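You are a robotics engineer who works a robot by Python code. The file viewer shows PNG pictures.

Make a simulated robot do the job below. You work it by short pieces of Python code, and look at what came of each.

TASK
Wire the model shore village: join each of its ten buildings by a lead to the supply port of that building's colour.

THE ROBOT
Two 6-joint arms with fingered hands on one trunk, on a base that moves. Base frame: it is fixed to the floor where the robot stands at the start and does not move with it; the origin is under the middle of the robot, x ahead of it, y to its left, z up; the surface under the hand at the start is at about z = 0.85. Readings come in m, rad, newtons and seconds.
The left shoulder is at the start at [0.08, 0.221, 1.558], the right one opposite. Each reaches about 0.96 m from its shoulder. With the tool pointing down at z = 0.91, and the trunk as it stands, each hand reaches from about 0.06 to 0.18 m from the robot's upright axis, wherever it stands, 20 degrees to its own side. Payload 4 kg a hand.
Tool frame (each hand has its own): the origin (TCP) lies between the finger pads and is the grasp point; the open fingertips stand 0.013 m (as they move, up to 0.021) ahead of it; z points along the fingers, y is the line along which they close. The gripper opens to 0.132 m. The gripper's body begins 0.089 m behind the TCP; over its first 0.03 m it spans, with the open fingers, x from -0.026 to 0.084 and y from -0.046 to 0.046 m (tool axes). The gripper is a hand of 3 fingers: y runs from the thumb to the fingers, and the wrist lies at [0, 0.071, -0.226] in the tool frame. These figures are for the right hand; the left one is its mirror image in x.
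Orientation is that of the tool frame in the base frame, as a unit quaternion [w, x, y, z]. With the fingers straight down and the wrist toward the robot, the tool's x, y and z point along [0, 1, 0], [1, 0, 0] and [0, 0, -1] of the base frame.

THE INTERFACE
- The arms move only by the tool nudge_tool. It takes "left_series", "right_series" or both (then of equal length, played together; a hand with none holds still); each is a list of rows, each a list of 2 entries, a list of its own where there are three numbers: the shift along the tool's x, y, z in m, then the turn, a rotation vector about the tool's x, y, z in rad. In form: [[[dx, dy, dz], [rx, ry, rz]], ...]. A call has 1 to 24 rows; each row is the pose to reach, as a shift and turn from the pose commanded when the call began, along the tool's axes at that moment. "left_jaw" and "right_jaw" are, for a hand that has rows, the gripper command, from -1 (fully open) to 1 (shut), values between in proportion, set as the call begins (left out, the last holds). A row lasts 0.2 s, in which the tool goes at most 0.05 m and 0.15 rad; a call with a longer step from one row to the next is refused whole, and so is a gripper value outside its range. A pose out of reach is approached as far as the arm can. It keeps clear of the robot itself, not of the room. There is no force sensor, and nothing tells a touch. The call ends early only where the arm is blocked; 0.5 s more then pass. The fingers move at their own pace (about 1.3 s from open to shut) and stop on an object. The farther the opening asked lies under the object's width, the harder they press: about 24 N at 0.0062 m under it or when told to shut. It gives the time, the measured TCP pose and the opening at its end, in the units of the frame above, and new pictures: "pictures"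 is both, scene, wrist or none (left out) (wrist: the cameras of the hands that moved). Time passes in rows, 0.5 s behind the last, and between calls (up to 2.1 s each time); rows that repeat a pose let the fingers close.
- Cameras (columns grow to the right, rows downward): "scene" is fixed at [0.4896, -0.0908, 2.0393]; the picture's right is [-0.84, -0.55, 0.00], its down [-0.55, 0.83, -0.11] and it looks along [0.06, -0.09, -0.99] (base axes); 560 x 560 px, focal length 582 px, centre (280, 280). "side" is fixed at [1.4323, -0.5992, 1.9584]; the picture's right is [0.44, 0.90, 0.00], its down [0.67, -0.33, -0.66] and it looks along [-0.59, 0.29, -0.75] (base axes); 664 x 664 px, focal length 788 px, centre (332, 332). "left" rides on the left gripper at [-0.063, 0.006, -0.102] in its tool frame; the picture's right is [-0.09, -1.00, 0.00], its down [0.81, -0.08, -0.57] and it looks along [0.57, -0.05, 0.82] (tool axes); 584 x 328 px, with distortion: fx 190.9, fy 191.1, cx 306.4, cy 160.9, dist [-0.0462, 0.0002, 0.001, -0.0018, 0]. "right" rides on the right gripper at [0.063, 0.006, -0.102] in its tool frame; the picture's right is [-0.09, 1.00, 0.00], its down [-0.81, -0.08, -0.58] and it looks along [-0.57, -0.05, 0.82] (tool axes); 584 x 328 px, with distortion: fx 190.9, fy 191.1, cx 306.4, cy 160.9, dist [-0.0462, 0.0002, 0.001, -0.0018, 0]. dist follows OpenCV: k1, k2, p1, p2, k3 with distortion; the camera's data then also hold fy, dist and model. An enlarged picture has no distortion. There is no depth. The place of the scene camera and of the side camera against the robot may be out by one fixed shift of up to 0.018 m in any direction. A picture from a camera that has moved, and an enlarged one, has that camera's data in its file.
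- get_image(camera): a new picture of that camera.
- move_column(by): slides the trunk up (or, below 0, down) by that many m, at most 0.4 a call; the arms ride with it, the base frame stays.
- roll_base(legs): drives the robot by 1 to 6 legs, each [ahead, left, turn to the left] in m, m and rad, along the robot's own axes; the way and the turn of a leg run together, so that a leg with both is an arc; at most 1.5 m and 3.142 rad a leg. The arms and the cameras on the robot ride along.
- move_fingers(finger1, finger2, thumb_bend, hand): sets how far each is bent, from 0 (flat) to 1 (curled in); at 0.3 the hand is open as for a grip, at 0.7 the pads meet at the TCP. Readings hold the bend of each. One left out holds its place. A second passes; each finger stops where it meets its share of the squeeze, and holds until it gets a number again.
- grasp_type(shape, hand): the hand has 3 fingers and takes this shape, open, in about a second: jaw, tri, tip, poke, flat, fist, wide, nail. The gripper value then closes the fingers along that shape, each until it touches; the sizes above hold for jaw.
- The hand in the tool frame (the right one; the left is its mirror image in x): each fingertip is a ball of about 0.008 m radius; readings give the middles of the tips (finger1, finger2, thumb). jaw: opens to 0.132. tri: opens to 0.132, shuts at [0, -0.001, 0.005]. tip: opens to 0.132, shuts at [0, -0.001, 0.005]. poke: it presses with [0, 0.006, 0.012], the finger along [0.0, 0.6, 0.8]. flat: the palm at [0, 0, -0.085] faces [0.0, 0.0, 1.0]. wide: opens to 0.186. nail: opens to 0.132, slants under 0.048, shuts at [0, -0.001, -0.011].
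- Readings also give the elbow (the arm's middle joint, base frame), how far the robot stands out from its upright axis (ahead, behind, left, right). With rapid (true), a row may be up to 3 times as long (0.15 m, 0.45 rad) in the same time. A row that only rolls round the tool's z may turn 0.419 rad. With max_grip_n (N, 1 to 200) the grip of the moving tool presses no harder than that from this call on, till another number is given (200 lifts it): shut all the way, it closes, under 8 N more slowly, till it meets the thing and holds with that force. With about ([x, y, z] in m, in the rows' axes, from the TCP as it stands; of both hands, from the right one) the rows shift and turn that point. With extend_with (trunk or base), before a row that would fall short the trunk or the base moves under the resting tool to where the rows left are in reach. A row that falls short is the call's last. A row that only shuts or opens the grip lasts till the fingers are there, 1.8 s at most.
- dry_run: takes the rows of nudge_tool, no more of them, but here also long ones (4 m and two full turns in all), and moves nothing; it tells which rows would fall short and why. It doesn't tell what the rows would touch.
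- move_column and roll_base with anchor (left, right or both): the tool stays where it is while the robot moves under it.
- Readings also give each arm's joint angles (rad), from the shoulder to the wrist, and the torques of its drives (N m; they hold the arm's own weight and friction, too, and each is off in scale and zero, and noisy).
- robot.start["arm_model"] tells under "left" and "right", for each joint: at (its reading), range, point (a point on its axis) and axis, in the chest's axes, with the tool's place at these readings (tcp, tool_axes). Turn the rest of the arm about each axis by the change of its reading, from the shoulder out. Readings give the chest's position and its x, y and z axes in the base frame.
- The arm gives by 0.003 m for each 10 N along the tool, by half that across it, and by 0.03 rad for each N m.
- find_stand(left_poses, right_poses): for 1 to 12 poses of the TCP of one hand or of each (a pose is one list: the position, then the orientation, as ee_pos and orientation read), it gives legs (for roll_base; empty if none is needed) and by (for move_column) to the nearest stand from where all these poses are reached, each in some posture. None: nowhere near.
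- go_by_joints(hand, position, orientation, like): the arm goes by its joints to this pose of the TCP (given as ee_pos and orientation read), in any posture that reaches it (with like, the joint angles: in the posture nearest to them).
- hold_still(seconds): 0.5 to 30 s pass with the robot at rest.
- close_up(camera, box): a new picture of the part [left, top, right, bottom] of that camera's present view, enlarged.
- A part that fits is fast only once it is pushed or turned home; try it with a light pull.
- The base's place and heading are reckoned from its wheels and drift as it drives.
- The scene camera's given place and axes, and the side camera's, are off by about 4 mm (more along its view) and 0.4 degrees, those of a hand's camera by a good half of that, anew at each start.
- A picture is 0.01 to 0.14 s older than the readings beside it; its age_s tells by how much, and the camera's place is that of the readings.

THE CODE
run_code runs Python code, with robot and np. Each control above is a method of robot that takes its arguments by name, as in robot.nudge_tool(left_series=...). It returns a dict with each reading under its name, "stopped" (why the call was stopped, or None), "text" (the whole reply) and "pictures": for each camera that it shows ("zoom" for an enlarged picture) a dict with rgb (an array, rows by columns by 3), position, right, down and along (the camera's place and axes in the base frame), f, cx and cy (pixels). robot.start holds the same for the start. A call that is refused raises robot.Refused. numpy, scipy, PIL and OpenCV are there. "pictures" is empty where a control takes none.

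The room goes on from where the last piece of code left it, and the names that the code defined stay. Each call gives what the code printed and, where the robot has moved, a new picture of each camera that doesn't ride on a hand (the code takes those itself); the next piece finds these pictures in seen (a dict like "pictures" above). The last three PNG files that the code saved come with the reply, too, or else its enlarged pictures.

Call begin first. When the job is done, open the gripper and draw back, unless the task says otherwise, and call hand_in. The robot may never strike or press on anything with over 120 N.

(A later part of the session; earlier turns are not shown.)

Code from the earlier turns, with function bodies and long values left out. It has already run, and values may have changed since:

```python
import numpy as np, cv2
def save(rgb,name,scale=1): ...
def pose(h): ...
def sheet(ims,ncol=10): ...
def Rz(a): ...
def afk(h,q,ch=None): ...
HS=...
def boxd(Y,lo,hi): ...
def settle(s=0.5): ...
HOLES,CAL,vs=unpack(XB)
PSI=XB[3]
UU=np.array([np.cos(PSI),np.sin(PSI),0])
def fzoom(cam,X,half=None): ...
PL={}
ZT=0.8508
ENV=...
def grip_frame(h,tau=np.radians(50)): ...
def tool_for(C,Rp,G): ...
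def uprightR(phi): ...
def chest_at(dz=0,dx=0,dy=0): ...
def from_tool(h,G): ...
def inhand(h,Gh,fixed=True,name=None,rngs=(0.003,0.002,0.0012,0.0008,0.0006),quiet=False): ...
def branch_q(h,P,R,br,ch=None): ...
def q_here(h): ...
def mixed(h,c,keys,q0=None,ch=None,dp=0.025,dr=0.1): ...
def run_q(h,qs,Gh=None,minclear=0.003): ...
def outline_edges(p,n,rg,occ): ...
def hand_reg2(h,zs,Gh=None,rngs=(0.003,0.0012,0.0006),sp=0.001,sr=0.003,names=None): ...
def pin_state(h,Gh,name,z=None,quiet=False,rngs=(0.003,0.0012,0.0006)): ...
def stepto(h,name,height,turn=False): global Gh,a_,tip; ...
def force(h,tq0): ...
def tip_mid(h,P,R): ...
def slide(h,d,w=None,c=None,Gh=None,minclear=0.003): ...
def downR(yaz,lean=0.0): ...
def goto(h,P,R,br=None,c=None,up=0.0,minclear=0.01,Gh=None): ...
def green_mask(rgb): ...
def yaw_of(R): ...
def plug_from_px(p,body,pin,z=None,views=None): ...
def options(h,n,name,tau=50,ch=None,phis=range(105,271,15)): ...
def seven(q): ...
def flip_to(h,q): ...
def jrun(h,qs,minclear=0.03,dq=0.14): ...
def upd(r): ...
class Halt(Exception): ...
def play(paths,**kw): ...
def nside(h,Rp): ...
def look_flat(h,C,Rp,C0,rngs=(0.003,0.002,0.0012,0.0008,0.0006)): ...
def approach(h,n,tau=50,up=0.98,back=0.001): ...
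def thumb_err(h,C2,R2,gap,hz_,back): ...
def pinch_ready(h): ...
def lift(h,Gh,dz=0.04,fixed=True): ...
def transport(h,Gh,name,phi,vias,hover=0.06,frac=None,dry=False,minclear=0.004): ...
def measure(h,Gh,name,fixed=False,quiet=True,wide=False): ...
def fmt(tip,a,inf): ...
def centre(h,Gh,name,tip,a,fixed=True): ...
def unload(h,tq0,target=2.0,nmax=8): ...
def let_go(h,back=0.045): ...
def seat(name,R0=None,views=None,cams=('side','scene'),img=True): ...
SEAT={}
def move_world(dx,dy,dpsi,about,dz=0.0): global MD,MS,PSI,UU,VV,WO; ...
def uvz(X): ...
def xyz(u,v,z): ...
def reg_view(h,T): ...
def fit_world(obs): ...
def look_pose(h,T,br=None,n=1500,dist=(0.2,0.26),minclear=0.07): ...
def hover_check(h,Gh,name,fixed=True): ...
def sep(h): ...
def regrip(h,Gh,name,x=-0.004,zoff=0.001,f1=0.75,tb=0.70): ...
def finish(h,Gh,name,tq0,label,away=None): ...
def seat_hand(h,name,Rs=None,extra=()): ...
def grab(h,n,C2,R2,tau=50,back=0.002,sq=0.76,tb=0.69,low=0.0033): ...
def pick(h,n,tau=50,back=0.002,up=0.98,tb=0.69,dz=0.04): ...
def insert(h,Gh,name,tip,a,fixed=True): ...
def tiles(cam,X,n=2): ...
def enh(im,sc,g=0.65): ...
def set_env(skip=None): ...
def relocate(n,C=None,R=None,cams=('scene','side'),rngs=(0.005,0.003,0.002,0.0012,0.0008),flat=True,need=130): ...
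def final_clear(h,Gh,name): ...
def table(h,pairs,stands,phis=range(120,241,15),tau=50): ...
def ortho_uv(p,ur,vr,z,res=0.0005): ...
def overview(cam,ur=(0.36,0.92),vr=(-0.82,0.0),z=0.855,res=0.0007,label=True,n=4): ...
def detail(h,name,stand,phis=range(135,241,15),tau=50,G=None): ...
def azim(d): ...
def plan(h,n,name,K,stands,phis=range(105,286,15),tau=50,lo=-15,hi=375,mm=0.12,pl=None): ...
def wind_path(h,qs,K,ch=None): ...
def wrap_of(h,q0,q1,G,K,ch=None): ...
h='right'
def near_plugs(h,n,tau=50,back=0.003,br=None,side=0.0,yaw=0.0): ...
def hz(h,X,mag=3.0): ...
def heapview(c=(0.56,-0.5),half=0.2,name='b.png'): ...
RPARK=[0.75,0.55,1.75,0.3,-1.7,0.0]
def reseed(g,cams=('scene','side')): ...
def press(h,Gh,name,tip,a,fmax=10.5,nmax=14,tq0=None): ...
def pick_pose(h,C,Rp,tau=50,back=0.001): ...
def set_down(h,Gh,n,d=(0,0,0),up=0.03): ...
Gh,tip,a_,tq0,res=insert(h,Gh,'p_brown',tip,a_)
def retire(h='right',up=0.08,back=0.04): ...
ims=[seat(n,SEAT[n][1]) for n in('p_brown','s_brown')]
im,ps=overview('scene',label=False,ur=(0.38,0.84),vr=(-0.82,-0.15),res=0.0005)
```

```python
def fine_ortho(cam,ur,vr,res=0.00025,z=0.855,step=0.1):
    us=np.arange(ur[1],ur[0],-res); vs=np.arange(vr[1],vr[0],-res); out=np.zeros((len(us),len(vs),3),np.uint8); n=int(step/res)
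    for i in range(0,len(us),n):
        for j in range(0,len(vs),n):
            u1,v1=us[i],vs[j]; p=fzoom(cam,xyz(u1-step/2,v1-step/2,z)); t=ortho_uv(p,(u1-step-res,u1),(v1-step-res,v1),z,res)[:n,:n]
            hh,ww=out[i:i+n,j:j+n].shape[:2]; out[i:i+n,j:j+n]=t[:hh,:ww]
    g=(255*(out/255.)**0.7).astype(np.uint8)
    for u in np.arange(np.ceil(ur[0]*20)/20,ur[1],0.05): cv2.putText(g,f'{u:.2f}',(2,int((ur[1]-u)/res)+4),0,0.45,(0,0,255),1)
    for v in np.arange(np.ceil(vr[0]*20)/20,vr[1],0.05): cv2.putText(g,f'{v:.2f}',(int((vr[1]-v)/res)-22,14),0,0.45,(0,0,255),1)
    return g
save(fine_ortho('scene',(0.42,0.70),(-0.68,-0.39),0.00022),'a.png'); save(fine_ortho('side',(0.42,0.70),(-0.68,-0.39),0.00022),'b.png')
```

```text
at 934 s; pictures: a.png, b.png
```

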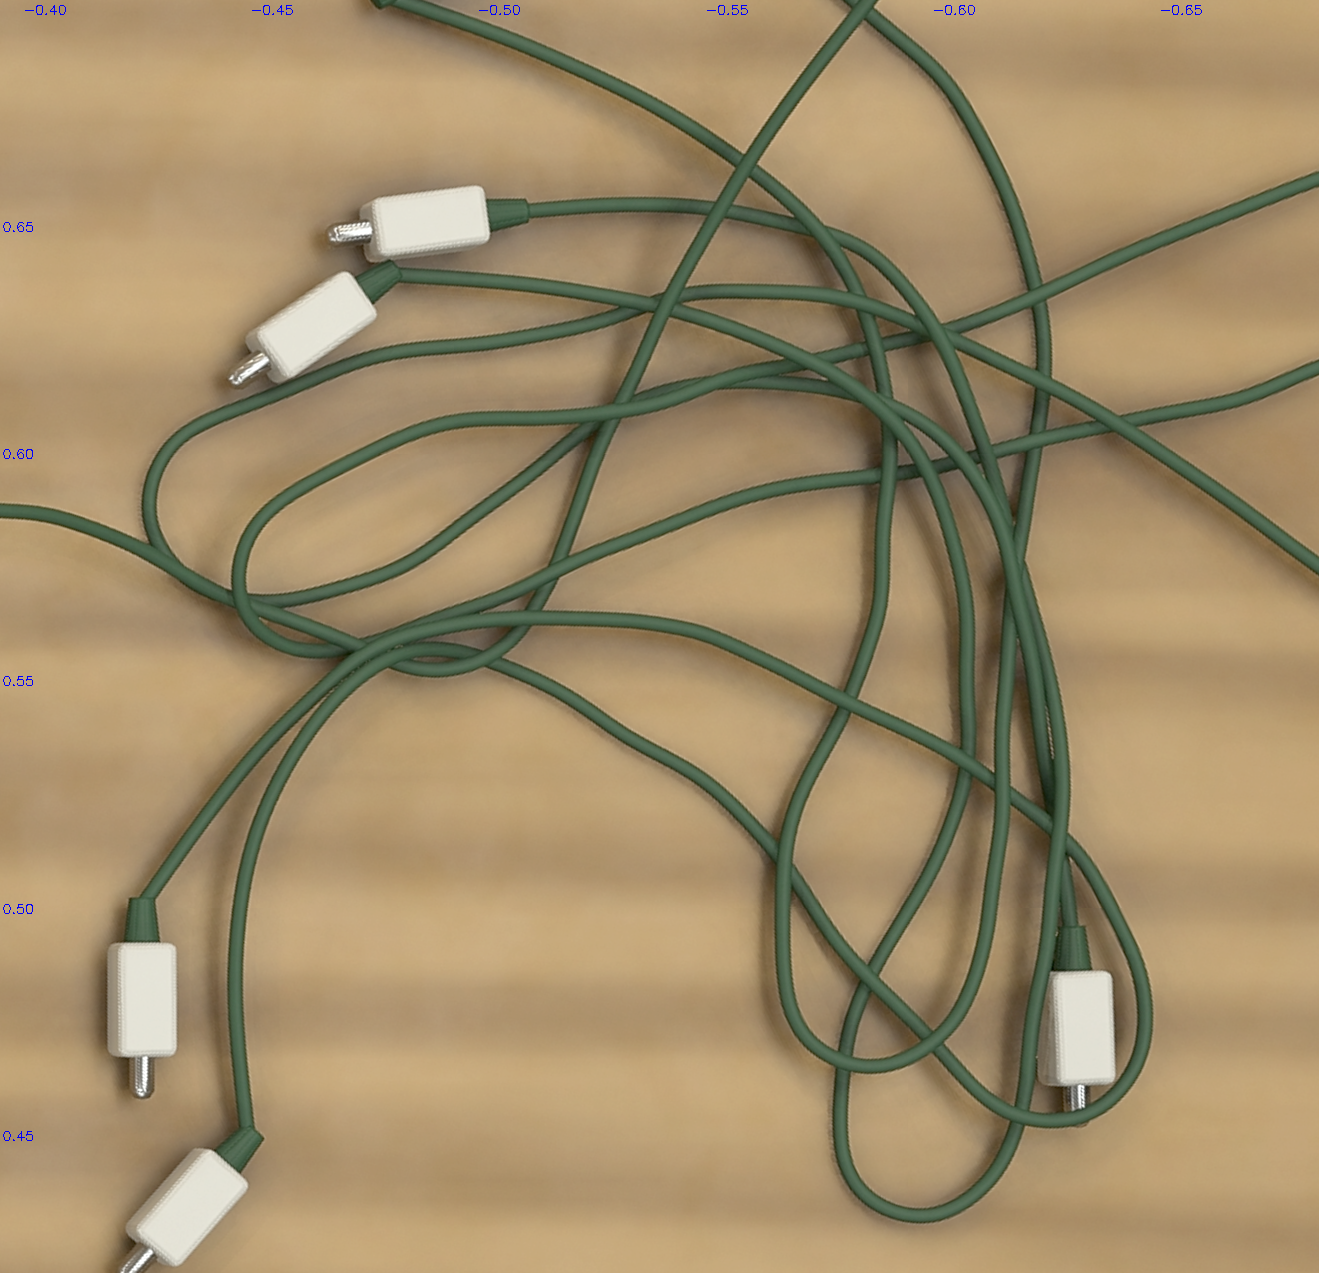

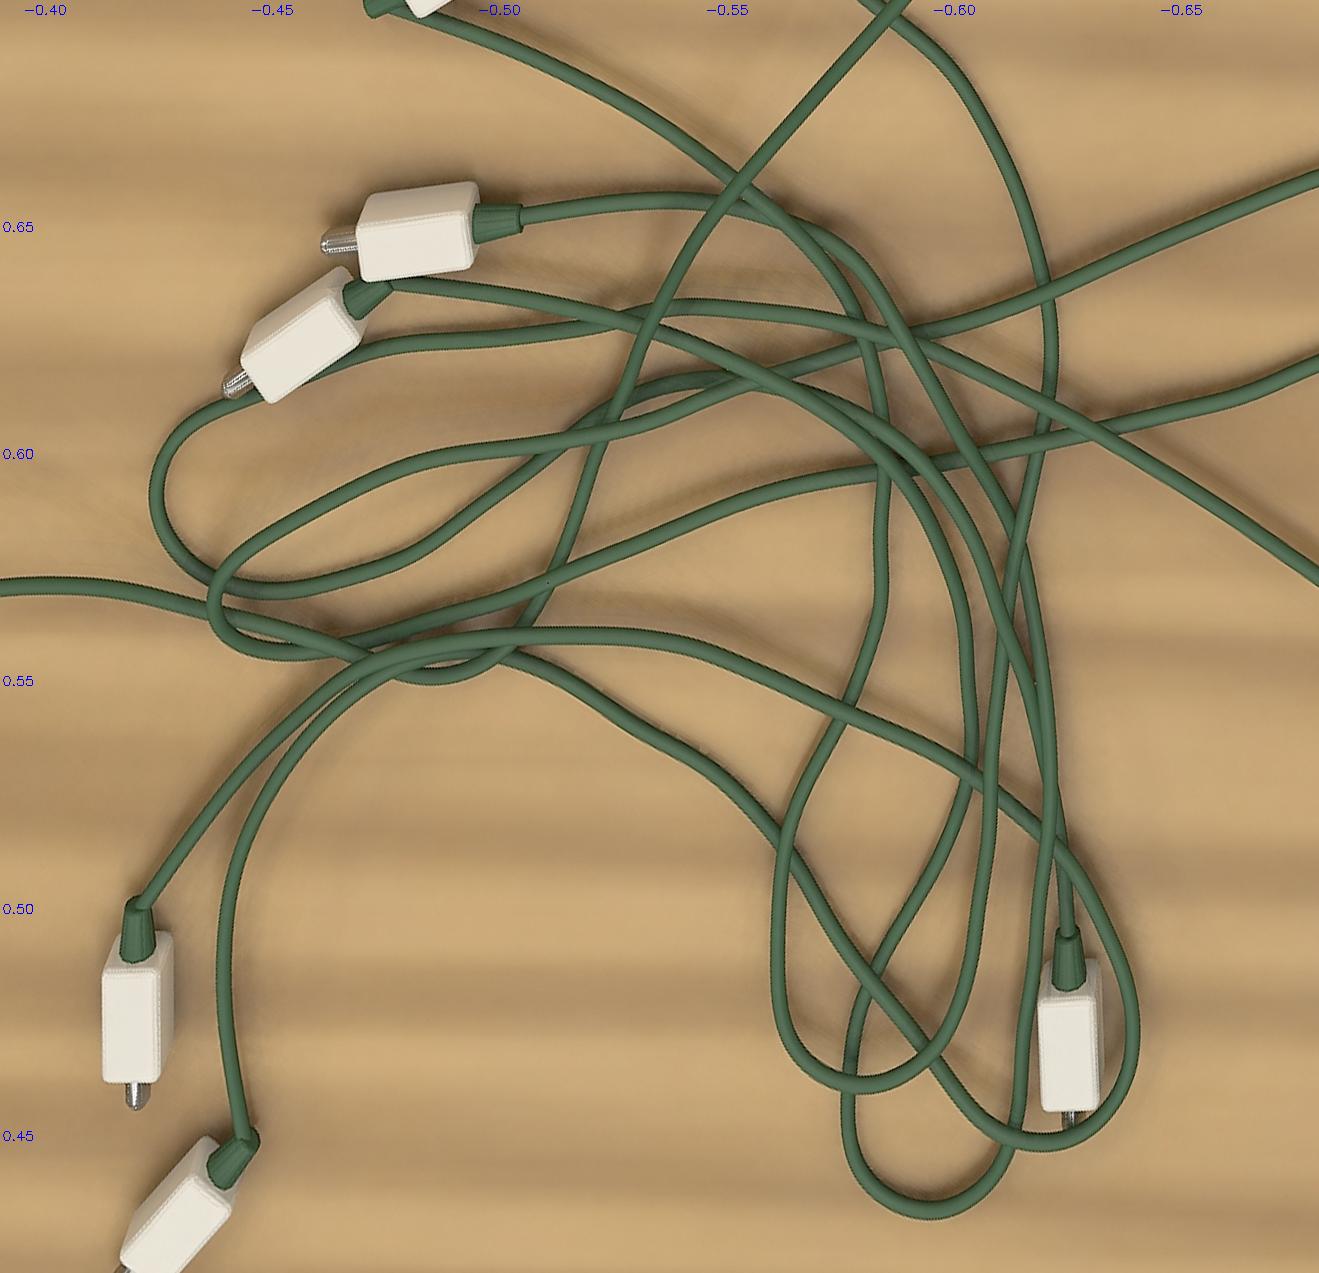

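```python
save(reseed({'A1':(.743,-.523,51),'A2':(.712,-.492,-57),'B1':(.683,-.739,-68),'B2':(.646,-.755,-70),'C1':(.55,-.716,-122),'C2':(.474,-.627,180),'D1':(.651,-.484,95),'D2':(.628,-.458,128),'F1':(.48,-.421,180),'F2':(.434,-.431,138)}),'a.png')
K=xyz(0.6,-0.55,ZT)
stands=[None]+[(dx,dy,-0.27) for dx in (0.0,0.09) for dy in (-0.4,-0.3,-0.17,0)]
for n,name in [('D2','p_purple'),('D1','s_purple'),('A2','s_pink'),('A2','p_pink'),('A1','s_pink'),('F2','p_white'),('F1','s_white')]: plan('right',n,name,K,stands,phis=range(120,256,10),lo=-190,hi=190)
near_plugs(h,'D2')
```

```text
A1 uvz [ 0.7432 -0.5227  0.8572] yaw(uv) 53.1 pitch,roll [0.6 2.5] {0: (165, 203), 1: (95, 103)}
A2 uvz [ 0.7118 -0.4908  0.8571] yaw(uv) -58.3 pitch,roll [ 0.1 -0.4] {0: (156, 198), 1: (155, 194)}
B1 uvz [ 0.6826 -0.7372  0.857 ] yaw(uv) -68.6 pitch,roll [0.8 2.5] {0: (183, 201), 1: (170, 213)}
B2 uvz [ 0.6458 -0.7542  0.857 ] yaw(uv) -69.8 pitch,roll [0.8 2.2] {0: (170, 201), 1: (183, 214)}
C1 uvz [ 0.5511 -0.7149  0.8569] yaw(uv) -122.4 pitch,roll [ 0.3 -1.1] {0: (178, 202), 1: (176, 206)}
C2 uvz [ 0.474  -0.6258  0.857 ] yaw(uv) -177.8 pitch,roll [1.7 2.4] {0: (122, 188), 1: (151, 186)}
D1 uvz [ 0.6508 -0.4827  0.8574] yaw(uv) 96.7 pitch,roll [ 0.7 -2.1] {0: (114, 199), 1: (151, 206)}
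D2 uvz [ 0.6279 -0.4578  0.8571] yaw(uv) 124.3 pitch,roll [ 1.5 -2. ] {0: (134, 198), 1: (156, 177)}
F1 uvz [ 0.4802 -0.4207  0.8568] yaw(uv) -179.8 pitch,roll [ 1.3 -0.2] {0: (146, 202), 1: (156, 187)}
F2 uvz [ 0.4347 -0.4305  0.857 ] yaw(uv) 137.8 pitch,roll [ 1.4 -1.8] {0: (161, 201), 1: (169, 185)}
== right D2 p_purple
    (0.09, 0, -0.27)  | A m0.25 150:106
== right D1 s_purple
    None  | A m0.61 200:-188 210:-180 220:-173 230:-166 | B m0.14 190:165 200:172 210:180 220:187
    (0.0, -0.4, -0.27)  | A m0.34 200:-188 210:-180 | B m0.31 180:158 190:165 200:172 210:180
    (0.0, -0.3, -0.27)  | A m0.19 200:-188 210:-180 | B m0.40 170:151 180:158 190:165 200:172 210:180
    (0.0, -0.17, -0.27)  | B m0.49 160:145 170:151 180:158 190:165 200:172
    (0.09, -0.4, -0.27)  | A m0.44 120:122 200:-188 210:-180 220:-173 230:-166 240:-159 | B m0.26 180:158 190:165 200:172 210:180 220:187
    (0.09, -0.3, -0.27)  | A m0.28 200:-188 210:-180 220:-173 230:-166 | B m0.38 170:151 180:158 190:165 200:172 210:180 220:187
    (0.09, -0.17, -0.27)  | B m0.49 160:145 170:151 180:158 190:165 200:172 210:180 220:187
    (0.09, 0, -0.27)  | B m0.47 150:139 160:145 170:151 180:158 190:165 200:172 210:180
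== right A2 s_pink
    (0.0, 0, -0.27)  | A m0.22 170:-190
== right A2 p_pink
== right A1 s_pink
    None  | A m0.94 120:137 170:-190 180:-182 190:-175 200:-168 210:-160 220:-153 230:-147
    (0.0, -0.4, -0.27)  | A m0.74 170:-190 180:-182 190:-175 200:-168
    (0.0, -0.3, -0.27)  | A m0.77 170:-190 180:-182 190:-175 200:-168
    (0.0, -0.17, -0.27)  | A m0.67 170:-190 180:-182 190:-175
    (0.0, 0, -0.27)  | A m0.17 170:-190 | B m0.17 140:150 150:156 160:163 170:170
    (0.09, -0.4, -0.27)  | A m0.94 170:-190 180:-182 190:-175 200:-168 210:-160 220:-153 230:-147
    (0.09, -0.3, -0.27)  | A m0.93 170:-190 180:-182 190:-175 200:-168 210:-160 220:-153
    (0.09, -0.17, -0.27)  | A m0.80 170:-190 180:-182 190:-175 200:-168 210:-160
    (0.09, 0, -0.27)  | A m0.46 170:-190 180:-182 190:-175 200:-168 | B m0.23 140:150 150:156 160:163 170:170 180:178 190:185
== right F2 p_white
    None  | A m0.20 150:101 | B m0.45 220:140 230:146 240:152 250:159
    (0.0, -0.4, -0.27)  | B m0.38 210:134 220:140 230:146 240:152 250:159
    (0.0, -0.3, -0.27)  | B m0.23 200:128 210:134 220:140 230:146 240:152 250:159
    (0.09, -0.4, -0.27)  | B m0.35 210:134 220:140 230:146 240:152 250:159
    (0.09, -0.3, -0.27)  | B m0.17 210:134 220:140 230:146 240:152 250:159
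== right F1 s_white
D2 50 q [-0.29  0.56  1.22  0.71 -1.29 -2.87] marg 0.13 near {'A2': (0.0096, 2), 'D1': (0.0012, 0)} arm clear [0.016 0.049 0.084 0.106 0.077 0.092 0.11  0.114]
at 934 s; pictures: a.png
```

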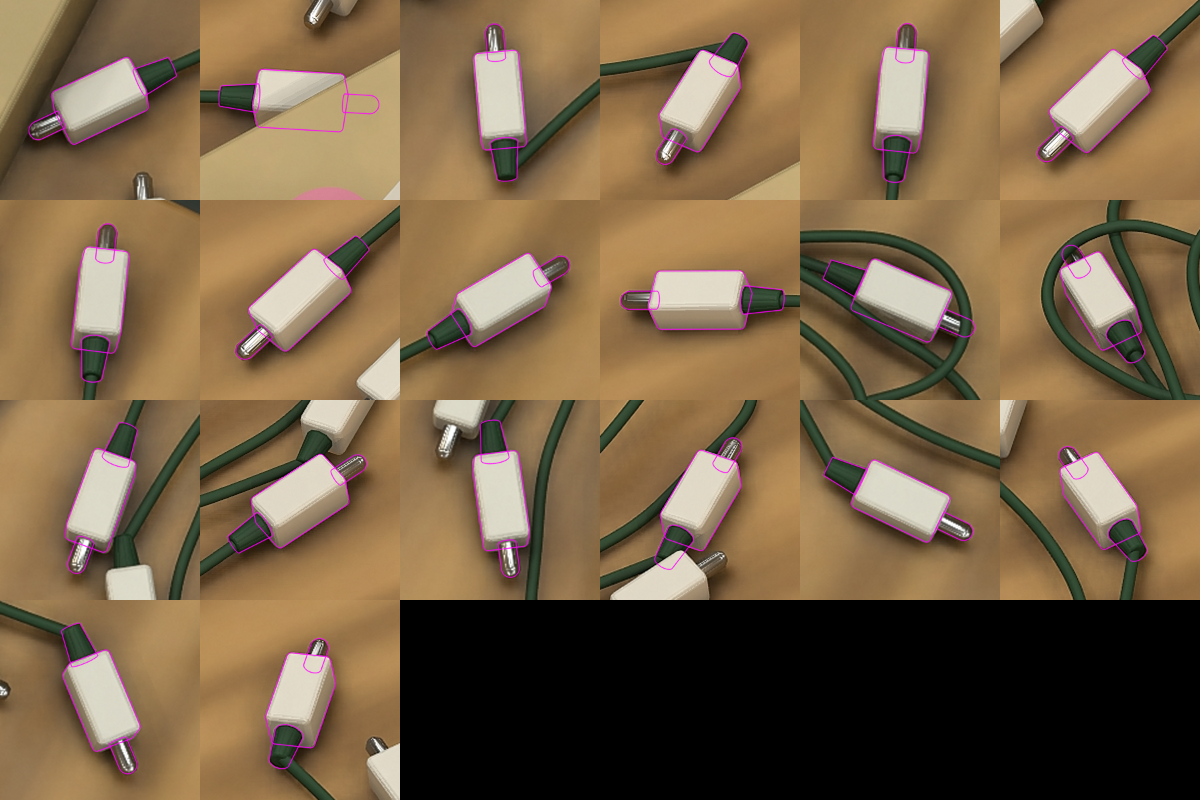

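```python
def lean_clear(h,name,phis,G=None,tau=50,z=0.012):
    G=G or grip_frame(h,np.radians(tau)); hs=HS.copy()
    if h=='left': hs[:,0]*=-1
    out=[]
    for ph in phis:
        P,R=tool_for(HOLES[name]+[0,0,z],uprightR(np.radians(ph)+PSI),G); Y=uvz(P+hs[:,:3]@R.T)
        d={n:boxd(Y,*ENV[n])-hs[:,3] for n in ENV if n not in('box','board','table')}; n=min(d,key=lambda n:d[n].min())
        out.append(f'{ph}:{d[n].min()*1000:.0f}({n[2:5]}{d[n].argmin()})')
    print(h,name,' '.join(out))
print('actual grip', Gh)
for hh in('right','left'): lean_clear(hh,'p_purple',range(110,271,10))
lean_clear('right','p_purple',range(110,271,10),G=Gh)
```

```text
actual grip (array([ 0.0067, -0.0019,  0.0063]), array([[-0.5654,  0.4948, -0.66  ],
       [ 0.398 ,  0.8645,  0.3071],
       [ 0.7225, -0.0891, -0.6857]]))
right p_purple 110:-6(red10) 120:-5(red10) 130:-3(red10) 140:2(red10) 150:3(red1) 160:1(red1) 170:1(red1) 180:0(bro6) 190:-4(bro6) 200:-5(bro6) 210:-7(bro7) 220:-8(bro7) 230:-8(bro7) 240:-14(bro11) 250:-19(bro11) 260:-14(bro11) 270:-5(bro11)
left p_purple 110:-19(red11) 120:-14(red11) 130:-8(red7) 140:-8(red7) 150:-7(red7) 160:-5(red6) 170:-4(red6) 180:0(red6) 190:1(bro1) 200:1(bro1) 210:3(bro1) 220:2(bro10) 230:-3(bro10) 240:-5(bro10) 250:-6(bro10) 260:-5(bro10) 270:-5(bro11)
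right p_purple 110:-7(red10) 120:-6(red10) 130:-0(red10) 140:6(red10) 150:5(red1) 160:4(red1) 170:4(red1) 180:0(bro6) 190:-6(bro6) 200:-8(bro6) 210:-8(bro7) 220:-8(bro7) 230:-9(bro7) 240:-15(bro11) 250:-17(bro11) 260:-11(bro11) 270:-6(bro10)
at 934 s; pictures: none, as the robot has not moved
```

```python
GT=(np.array([0.0062,-0.001,0.008]),Gh[1].copy())
for st in [None,(0.095,-0.50,-0.33),(0.095,-0.46,-0.27),(0.095,-0.43,-0.27)]:
    print(st); detail(h,'p_purple',st,range(140,176,10),G=GT)
    ch=chest_at(st[2],st[0],st[1]) if st else None
    for yw in (0,-10,-20): print('   pick',yw,np.round(branch_q(h,*pick_pose(h,PL['D2'][0],Rz(np.radians(yw))@PL['D2'][1]),'A',ch),2))
```

```text
None
  140 none none
  150 | A [-1.19  0.91  0.62 -1.22 -0.91 -2.39] m0.17 | B [-1.19  0.91  0.62  1.92  0.91  0.75] m0.17 {'p_red': (0.0047, 1), 'p_brown': (0.0195, 6)}
  160 | A [-1.17  0.75  0.92 -1.03 -0.79 -2.67] m0.33 | B [-1.17  0.75  0.92  2.11  0.79  0.47] m0.47 {'p_red': (0.0042, 1), 'p_brown': (0.0133, 6)}
  170 | A [-1.13  0.65  1.1  -0.79 -0.67 -2.96] m0.04 | B [-1.13  0.65  1.1   2.35  0.67  0.18] m0.51 {'p_red': (0.0045, 1), 'p_brown': (0.007, 6)}
   pick 0 [-0.3   0.56  1.22  0.71 -1.29 -2.87]
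   pick -10 [-0.3   0.47  1.37  0.61 -1.23 -2.68]
   pick -20 [-0.32  0.39  1.49  0.48 -1.17 -2.49]
(0.095, -0.5, -0.33)
  140 | A [-1.21  1.08  0.47 -1.25 -1.1  -2.33] m0.02 | B [-1.21  1.08  0.47  1.89  1.1   0.81] m0.02 {'p_red': (0.0054, 10)}
  150 | A [-1.19  0.87  0.87 -1.09 -1.01 -2.62] m0.38 | B [-1.19  0.87  0.87  2.05  1.01  0.52] m0.42 {'p_red': (0.0047, 1), 'p_brown': (0.0195, 6)}
  160 | A [-1.17  0.75  1.09 -0.91 -0.9  -2.86] m0.14 | B [-1.17  0.75  1.09  2.24  0.9   0.28] m0.63 {'p_red': (0.0043, 1), 'p_brown': (0.0133, 6)}
  170 | A [-1.13  0.66  1.25 -0.67 -0.81 -3.12] m-0.11 | B [-1.13  0.66  1.25  2.47  0.81  0.03] m0.39 {'p_red': (0.0045, 1), 'p_brown': (0.007, 6)}
   pick 0 [-0.29  0.58  1.38  0.69 -1.42 -2.75]
   pick -10 [-0.3   0.5   1.51  0.58 -1.37 -2.59]
   pick -20 [-0.31  0.42  1.63  0.46 -1.32 -2.41]
(0.095, -0.46, -0.27)
  140 | A [-1.19  0.86  0.71 -1.23 -1.09 -2.37] m0.26 | B [-1.19  0.86  0.71  1.91  1.09  0.77] m0.26 {'p_red': (0.0054, 10)}
  150 | A [-1.17  0.71  0.99 -1.1  -0.97 -2.6 ] m0.41 | B [-1.17  0.71  0.99  2.04  0.97  0.55] m0.54 {'p_red': (0.0047, 1), 'p_brown': (0.0195, 6)}
  160 | A [-1.14  0.6   1.18 -0.93 -0.84 -2.82] m0.18 | B [-1.14  0.6   1.18  2.22  0.84  0.32] m0.65 {'p_red': (0.0043, 1), 'p_brown': (0.0133, 6)}
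  170 | A [-1.1   0.52  1.32 -0.69 -0.73 -3.08] m-0.08 | B [-1.1   0.52  1.32  2.45  0.73  0.06] m0.41 {'p_red': (0.0045, 1), 'p_brown': (0.007, 6)}
   pick 0 [-0.22  0.51  1.31  0.73 -1.36 -2.89]
   pick -10 [-0.22  0.43  1.44  0.64 -1.29 -2.72]
   pick -20 [-0.24  0.35  1.56  0.53 -1.23 -2.54]
(0.095, -0.43, -0.27)
  140 | A [-1.17  0.74  0.95 -1.17 -1.11 -2.49] m0.50 | B [-1.17  0.74  0.95  1.97  1.11  0.65] m0.50 {'p_red': (0.0054, 10)}
  150 | A [-1.15  0.62  1.16 -1.05 -0.98 -2.69] m0.32 | B [-1.15  0.62  1.16  2.1   0.98  0.46] m0.71 {'p_red': (0.0047, 1), 'p_brown': (0.0195, 6)}
  160 | A [-1.12  0.52  1.32 -0.87 -0.86 -2.9 ] m0.11 | B [-1.12  0.52  1.32  2.27  0.86  0.25] m0.59 {'p_red': (0.0043, 1), 'p_brown': (0.0133, 6)}
  170 | A [-1.08  0.45  1.44 -0.63 -0.75  3.13] m-0.13 | B [-1.08  0.45  1.44  2.51  0.75 -0.01] m0.35 {'p_red': (0.0045, 1), 'p_brown': (0.007, 6)}
   pick 0 [-0.17  0.49  1.33  0.75 -1.4  -2.92]
   pick -10 [-0.17  0.41  1.47  0.67 -1.33 -2.76]
   pick -20 [-0.18  0.33  1.59  0.56 -1.26 -2.59]
at 934 s; pictures: none, as the robot has not moved
```

```python
pinch_ready(h)
C2,R2,im=approach(h,'D2',48,1.0,0.003); save(im,'a.png',1.5)
heapview((0.64,-0.48),0.12)
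```

```text
approach: fit-map [ 0.7 -1.5  1.3] [-1.9  1.5  1.3] {0: (92, 98)} thumb [ -2.2 -17.7  16.2]
at 948 s; pictures: scene, side, a.png, b.png
```

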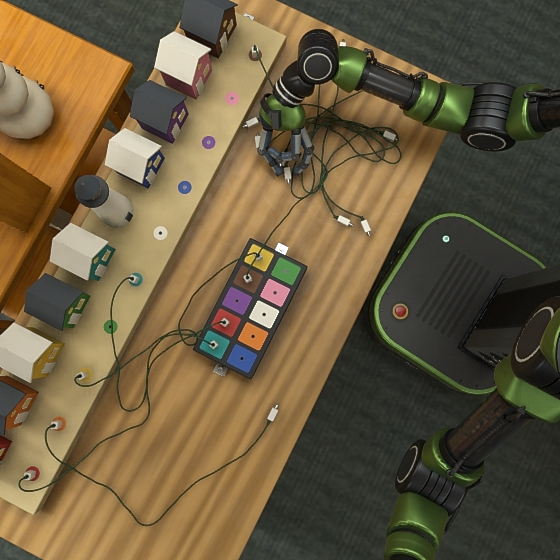

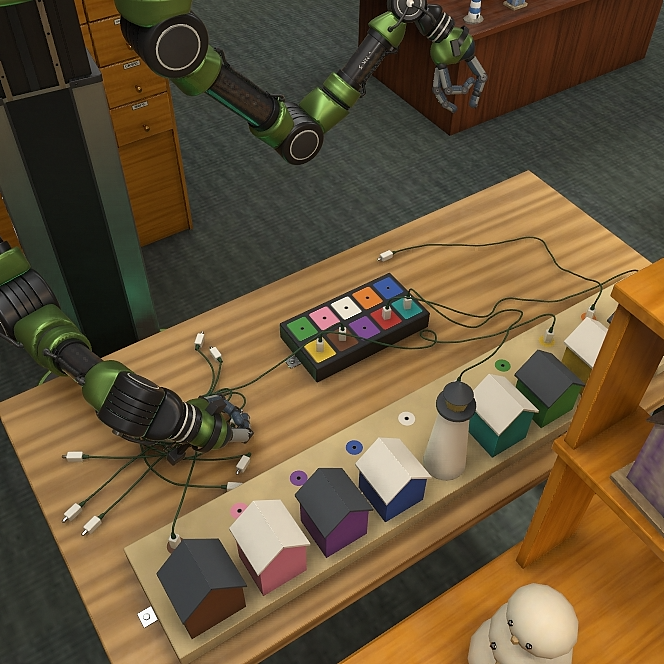

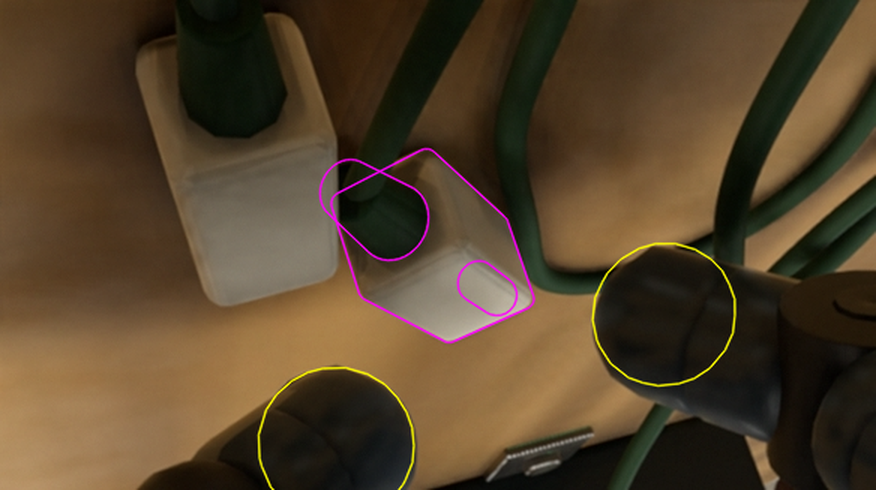

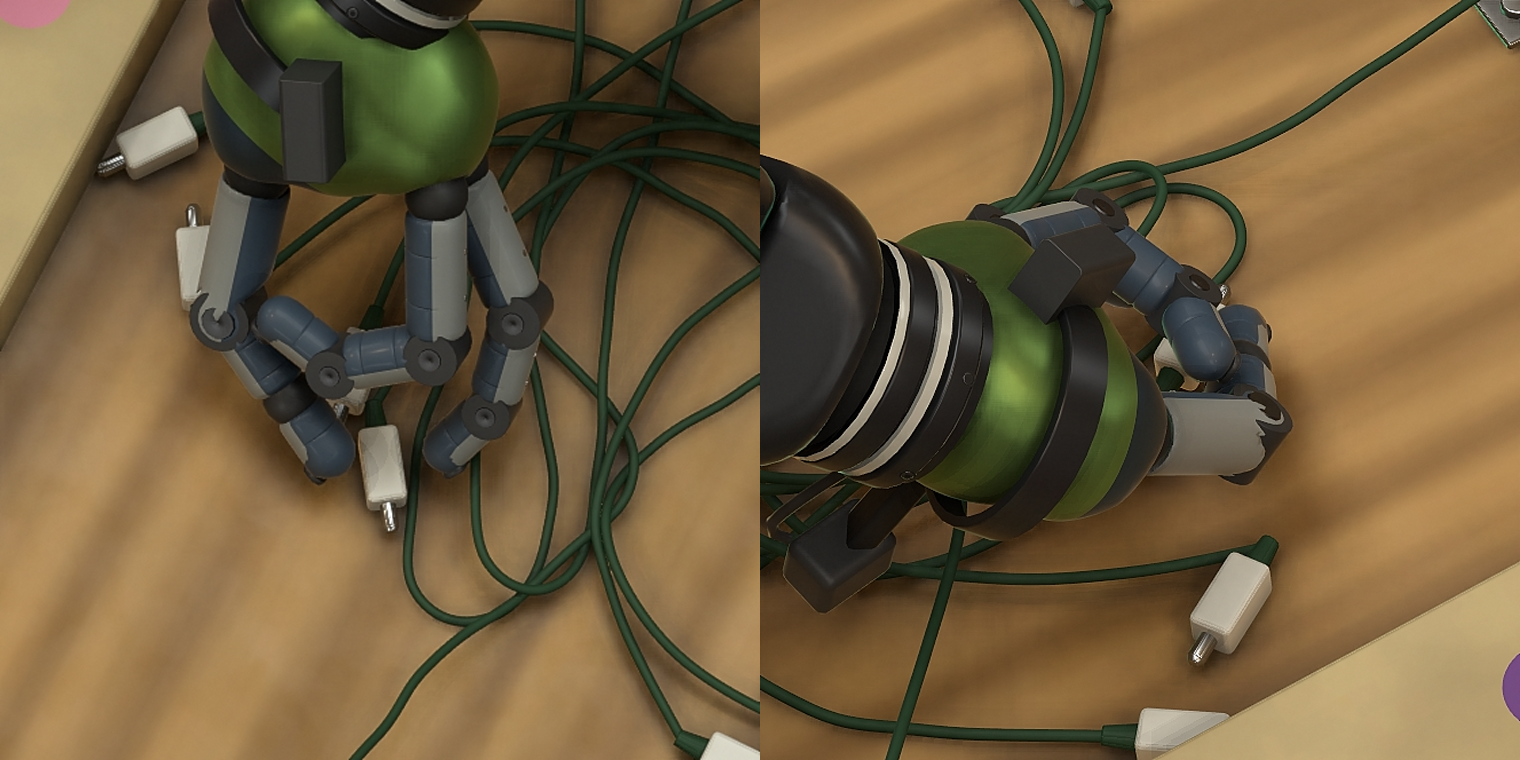

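```python
Gh,ims=grab(h,'D2',C2,R2,48,0.003,tb=0.69); Gh,inf=lift(h,Gh,0.04)
save(sheet([np.hstack(ims),inf['im']],1),'a.png'); heapview((0.64,-0.48),0.12)
```

```text
last step [-1.5 -0.7 -2.1] {0: (69, 93)}
  left over [-1.2 -0.1 -1.4] {0: (75, 93)}
  closed [ 0.0128  0.0098  0.0008 -0.0003 -0.0127  0.0021] [0.7, 1.0, 0.66] 0.0261
inhand [ 5.  -1.5  8. ] turn vs last [-5.4 -0.3  2.6] tips [-5.8 13.9  3.6] [ -5.1 -12.2   3.9] {0: (53, 60)} O [0. 0. 0.] axis [-0.692  0.721  0.022]
  lifted [ 0.0118  0.0087  0.0015 -0.0003 -0.0127  0.0021] 0.0246
inhand [ 5.9 -2.   6.6] turn vs last [-1.3  0.6  0.1] tips [-3.4 12.4  3.4] [ -3.4 -12.2   3.3] {0: (57, 63), 1: (92, 126), 2: (66, 76)} O [ 0.6 -0.5  0.2] axis [-0.691  0.722  0.01 ]
at 957 s; pictures: scene, side, a.png, b.png
```

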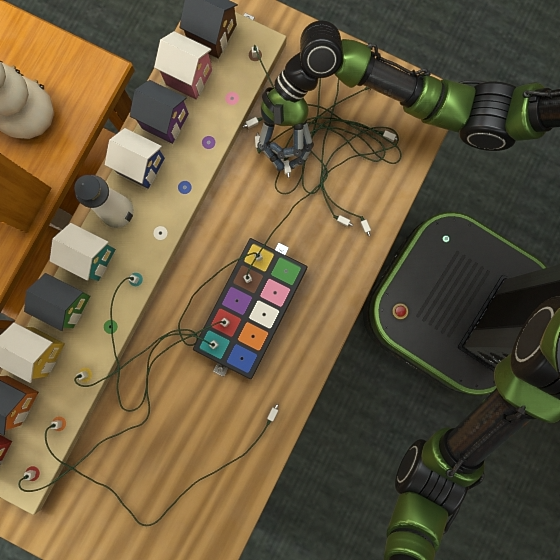

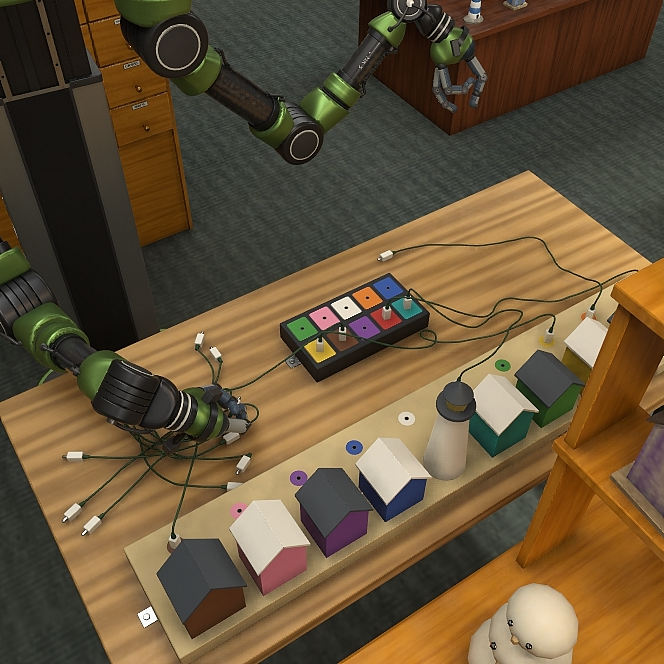

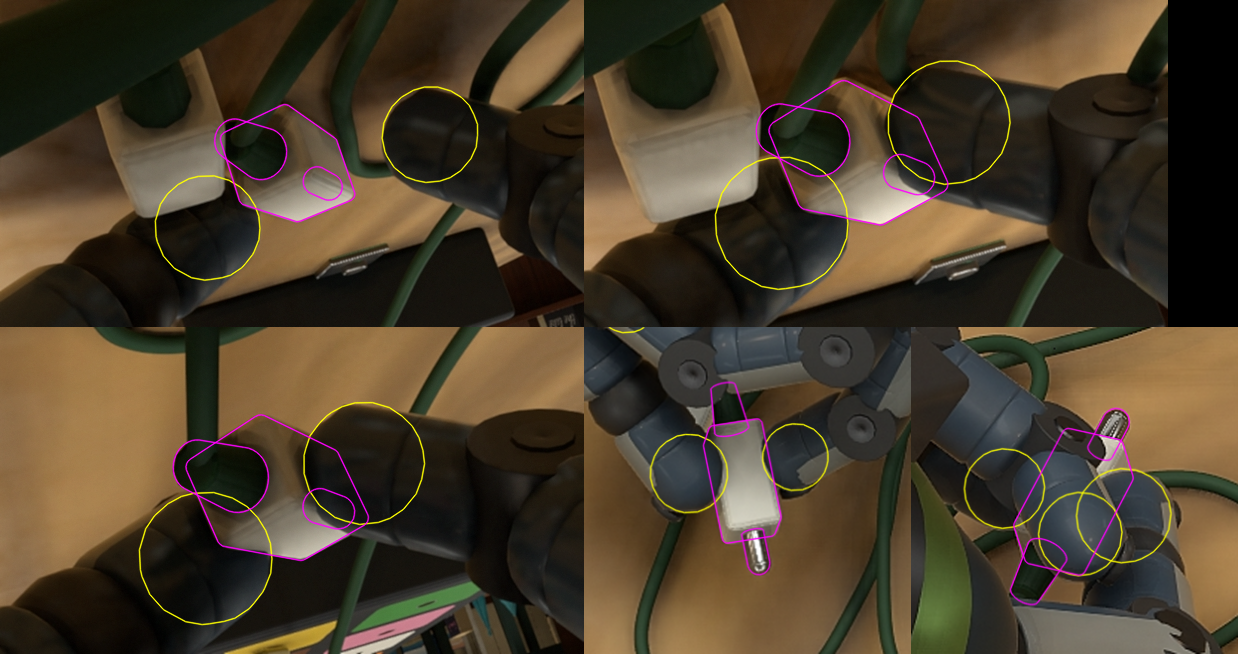

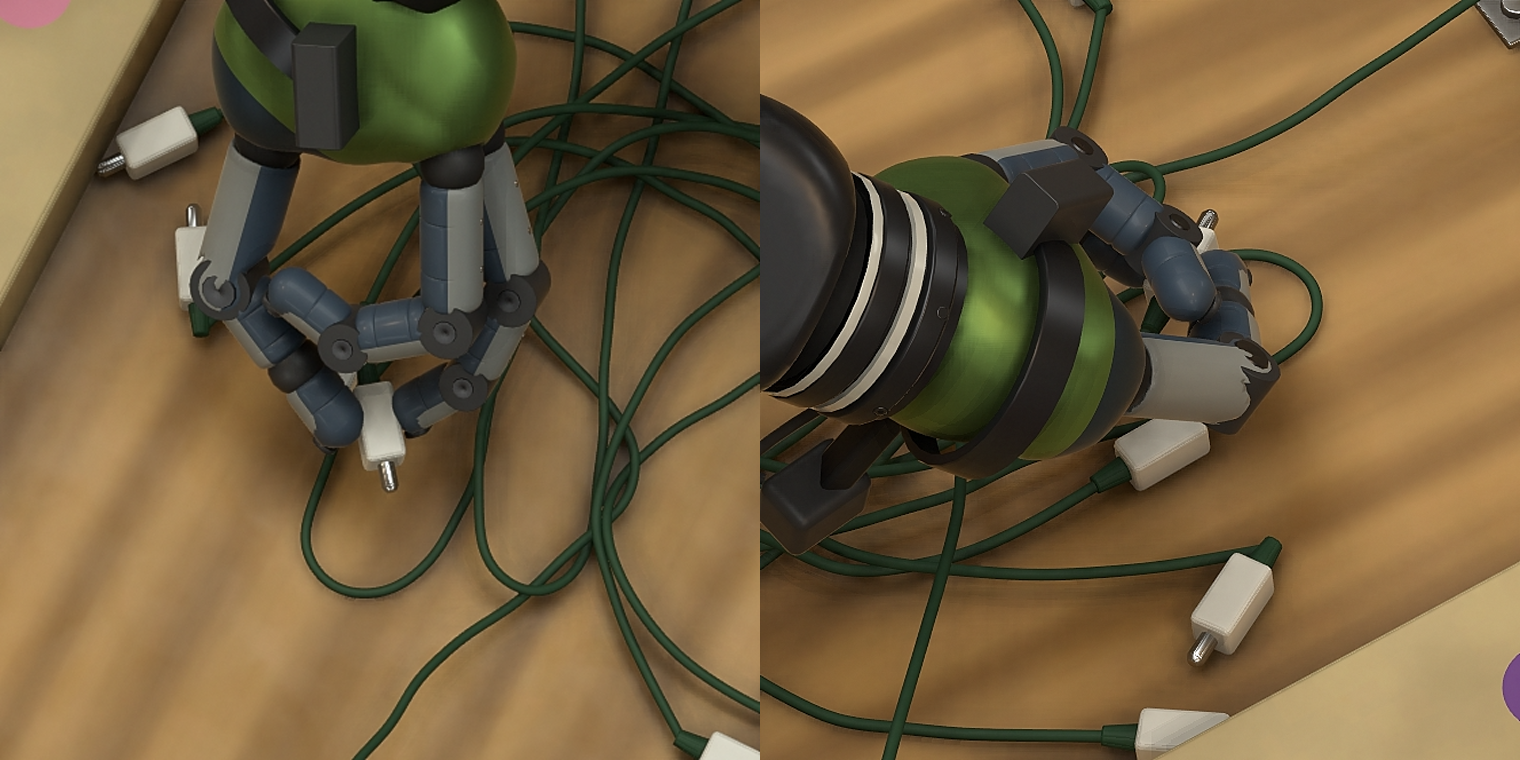

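```python
detail(h,'p_purple',None,range(145,171,5),G=Gh)
qs=transport(h,Gh,'p_purple',156,[(0.615,-0.45,0.95),(0.575,-0.36,0.97),(0.55,-0.25,0.972),(0.565,-0.17,0.968)],frac=[0.1,0.45,0.85,1.0],dry=True)
tr=np.array([uvz(afk(h,q)[0]) for q in qs]); k=int(np.argmax(tr[:,1]>-0.355))+1; print(k,len(qs),np.round(wind_path(h,qs,K)[::5]))
run_q(h,qs[:k],Gh); settle(); print(sep(h),np.round(uvz(from_tool(h,Gh)[0]),3))
heapview((0.58,-0.5),0.28)
```

```text
145 none none
  150 | A [-1.19  1.01  0.43 -1.25 -0.94 -2.33] m-0.02 | B [-1.19  1.01  0.43  1.89  0.94  0.82] m-0.02 {'p_red': (0.0045, 1), 'p_brown': (0.0189, 5)}
  155 | A [-1.19  0.89  0.68 -1.14 -0.89 -2.51] m0.23 | B [-1.19  0.89  0.68  2.    0.89  0.63] m0.23 {'p_red': (0.0039, 1), 'p_brown': (0.0168, 6)}
  160 | A [-1.17  0.81  0.83 -1.04 -0.84 -2.66] m0.35 | B [-1.17  0.81  0.83  2.1   0.84  0.48] m0.38 {'p_red': (0.0036, 1), 'p_brown': (0.0137, 6)}
  165 | A [-1.16  0.74  0.95 -0.94 -0.78 -2.79] m0.21 | B [-1.16  0.74  0.95  2.2   0.78  0.35] m0.50 {'p_red': (0.0035, 1), 'p_brown': (0.0106, 6)}
  170 | A [-1.14  0.69  1.04 -0.82 -0.73 -2.94] m0.07 | B [-1.14  0.69  1.04  2.32  0.73  0.21] m0.54 {'p_red': (0.0035, 1), 'p_brown': (0.0074, 6)}
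transport True {'n': 24, 'margin': 0.211, 'clear': (0.032, 'p_brown', 5), 'plug': 0.0375, 'armarm': 0.091, 'minq5': 0.95} [-1.18  0.86  0.86 -1.02 -0.95 -2.7 ]
11 24 [40. 42. 51. 71. 95.]
0.0246 [ 0.574 -0.344  0.972]
at 961 s; pictures: scene, side, b.png
```

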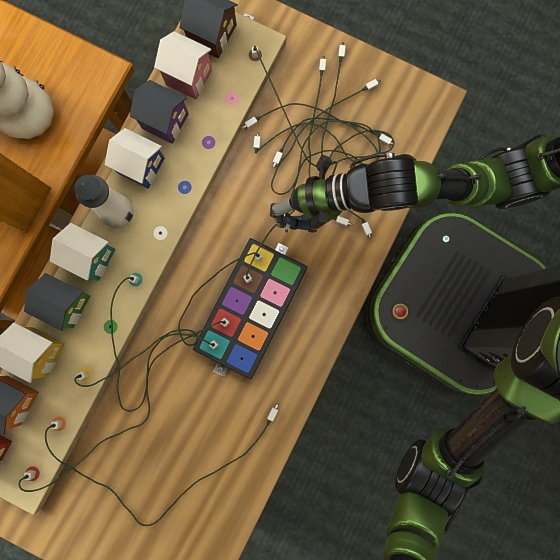

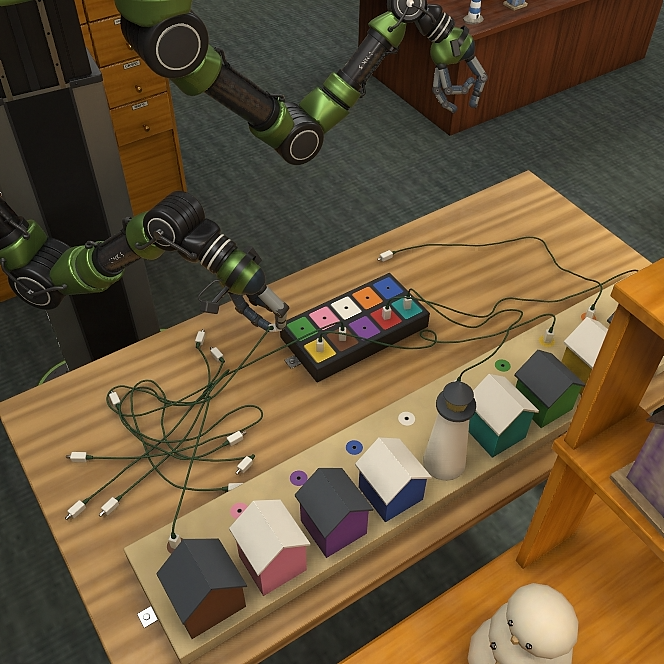

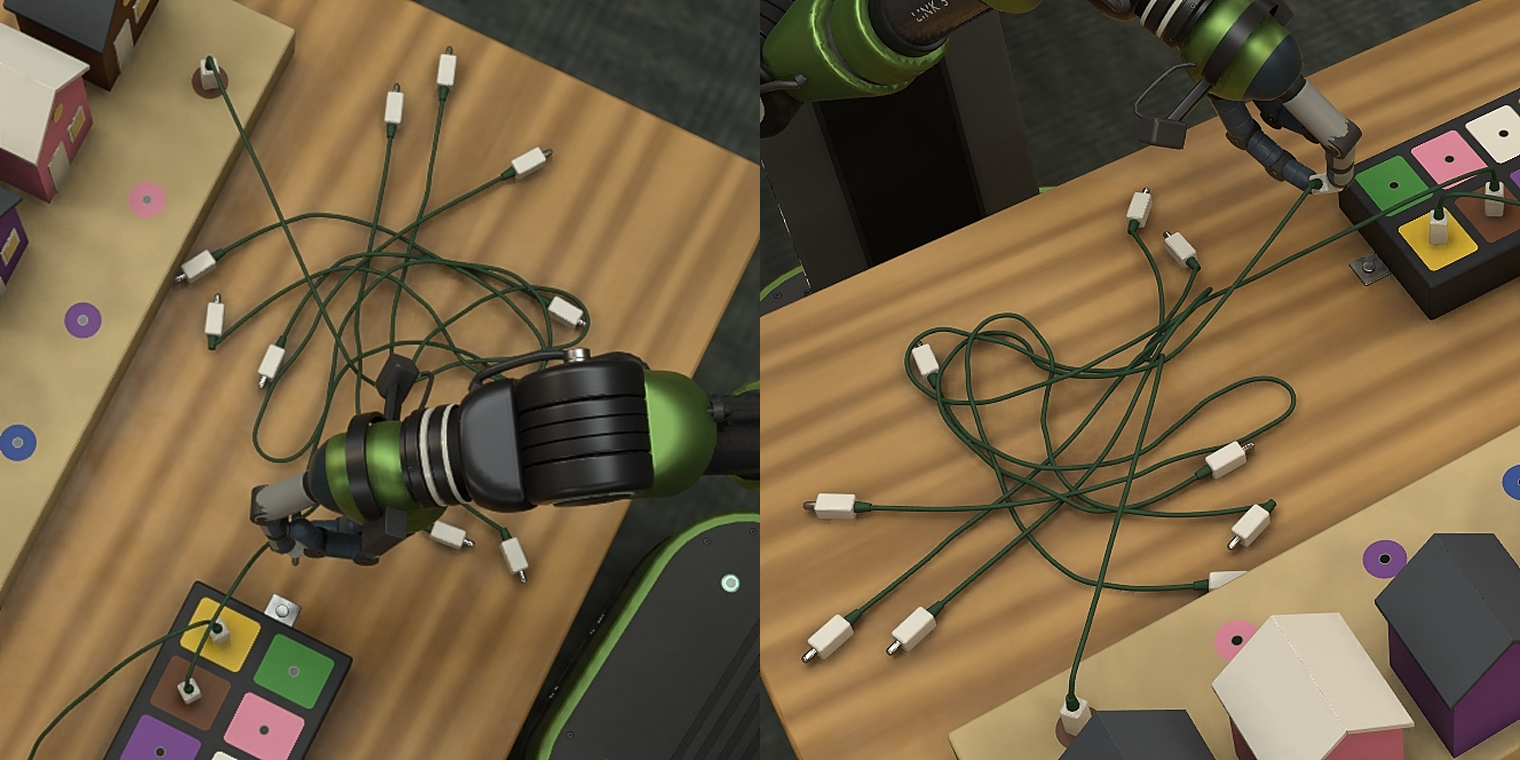

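```python
k2=int(np.argmax(tr[:,1]>-0.25))+1
run_q(h,qs[k:k2],Gh); settle(); print(sep(h),np.round(uvz(from_tool(h,Gh)[0]),3))
Gh,inf=inhand(h,Gh,fixed=('side',)); heapview((0.58,-0.47),0.28)
```

```text
0.0246 [ 0.55  -0.249  0.972]
inhand [ 6.6 -2.   5.6] turn vs last [ 1.7 -1.1 -1. ] tips [-2.4 12.   2.9] [ -2.  -12.6   3.5] {0: (54, 98), 1: (107, 127)} O [1.  0.2 0.4] axis [-0.092  0.41  -0.907]
at 963 s; pictures: scene, side, b.png
```

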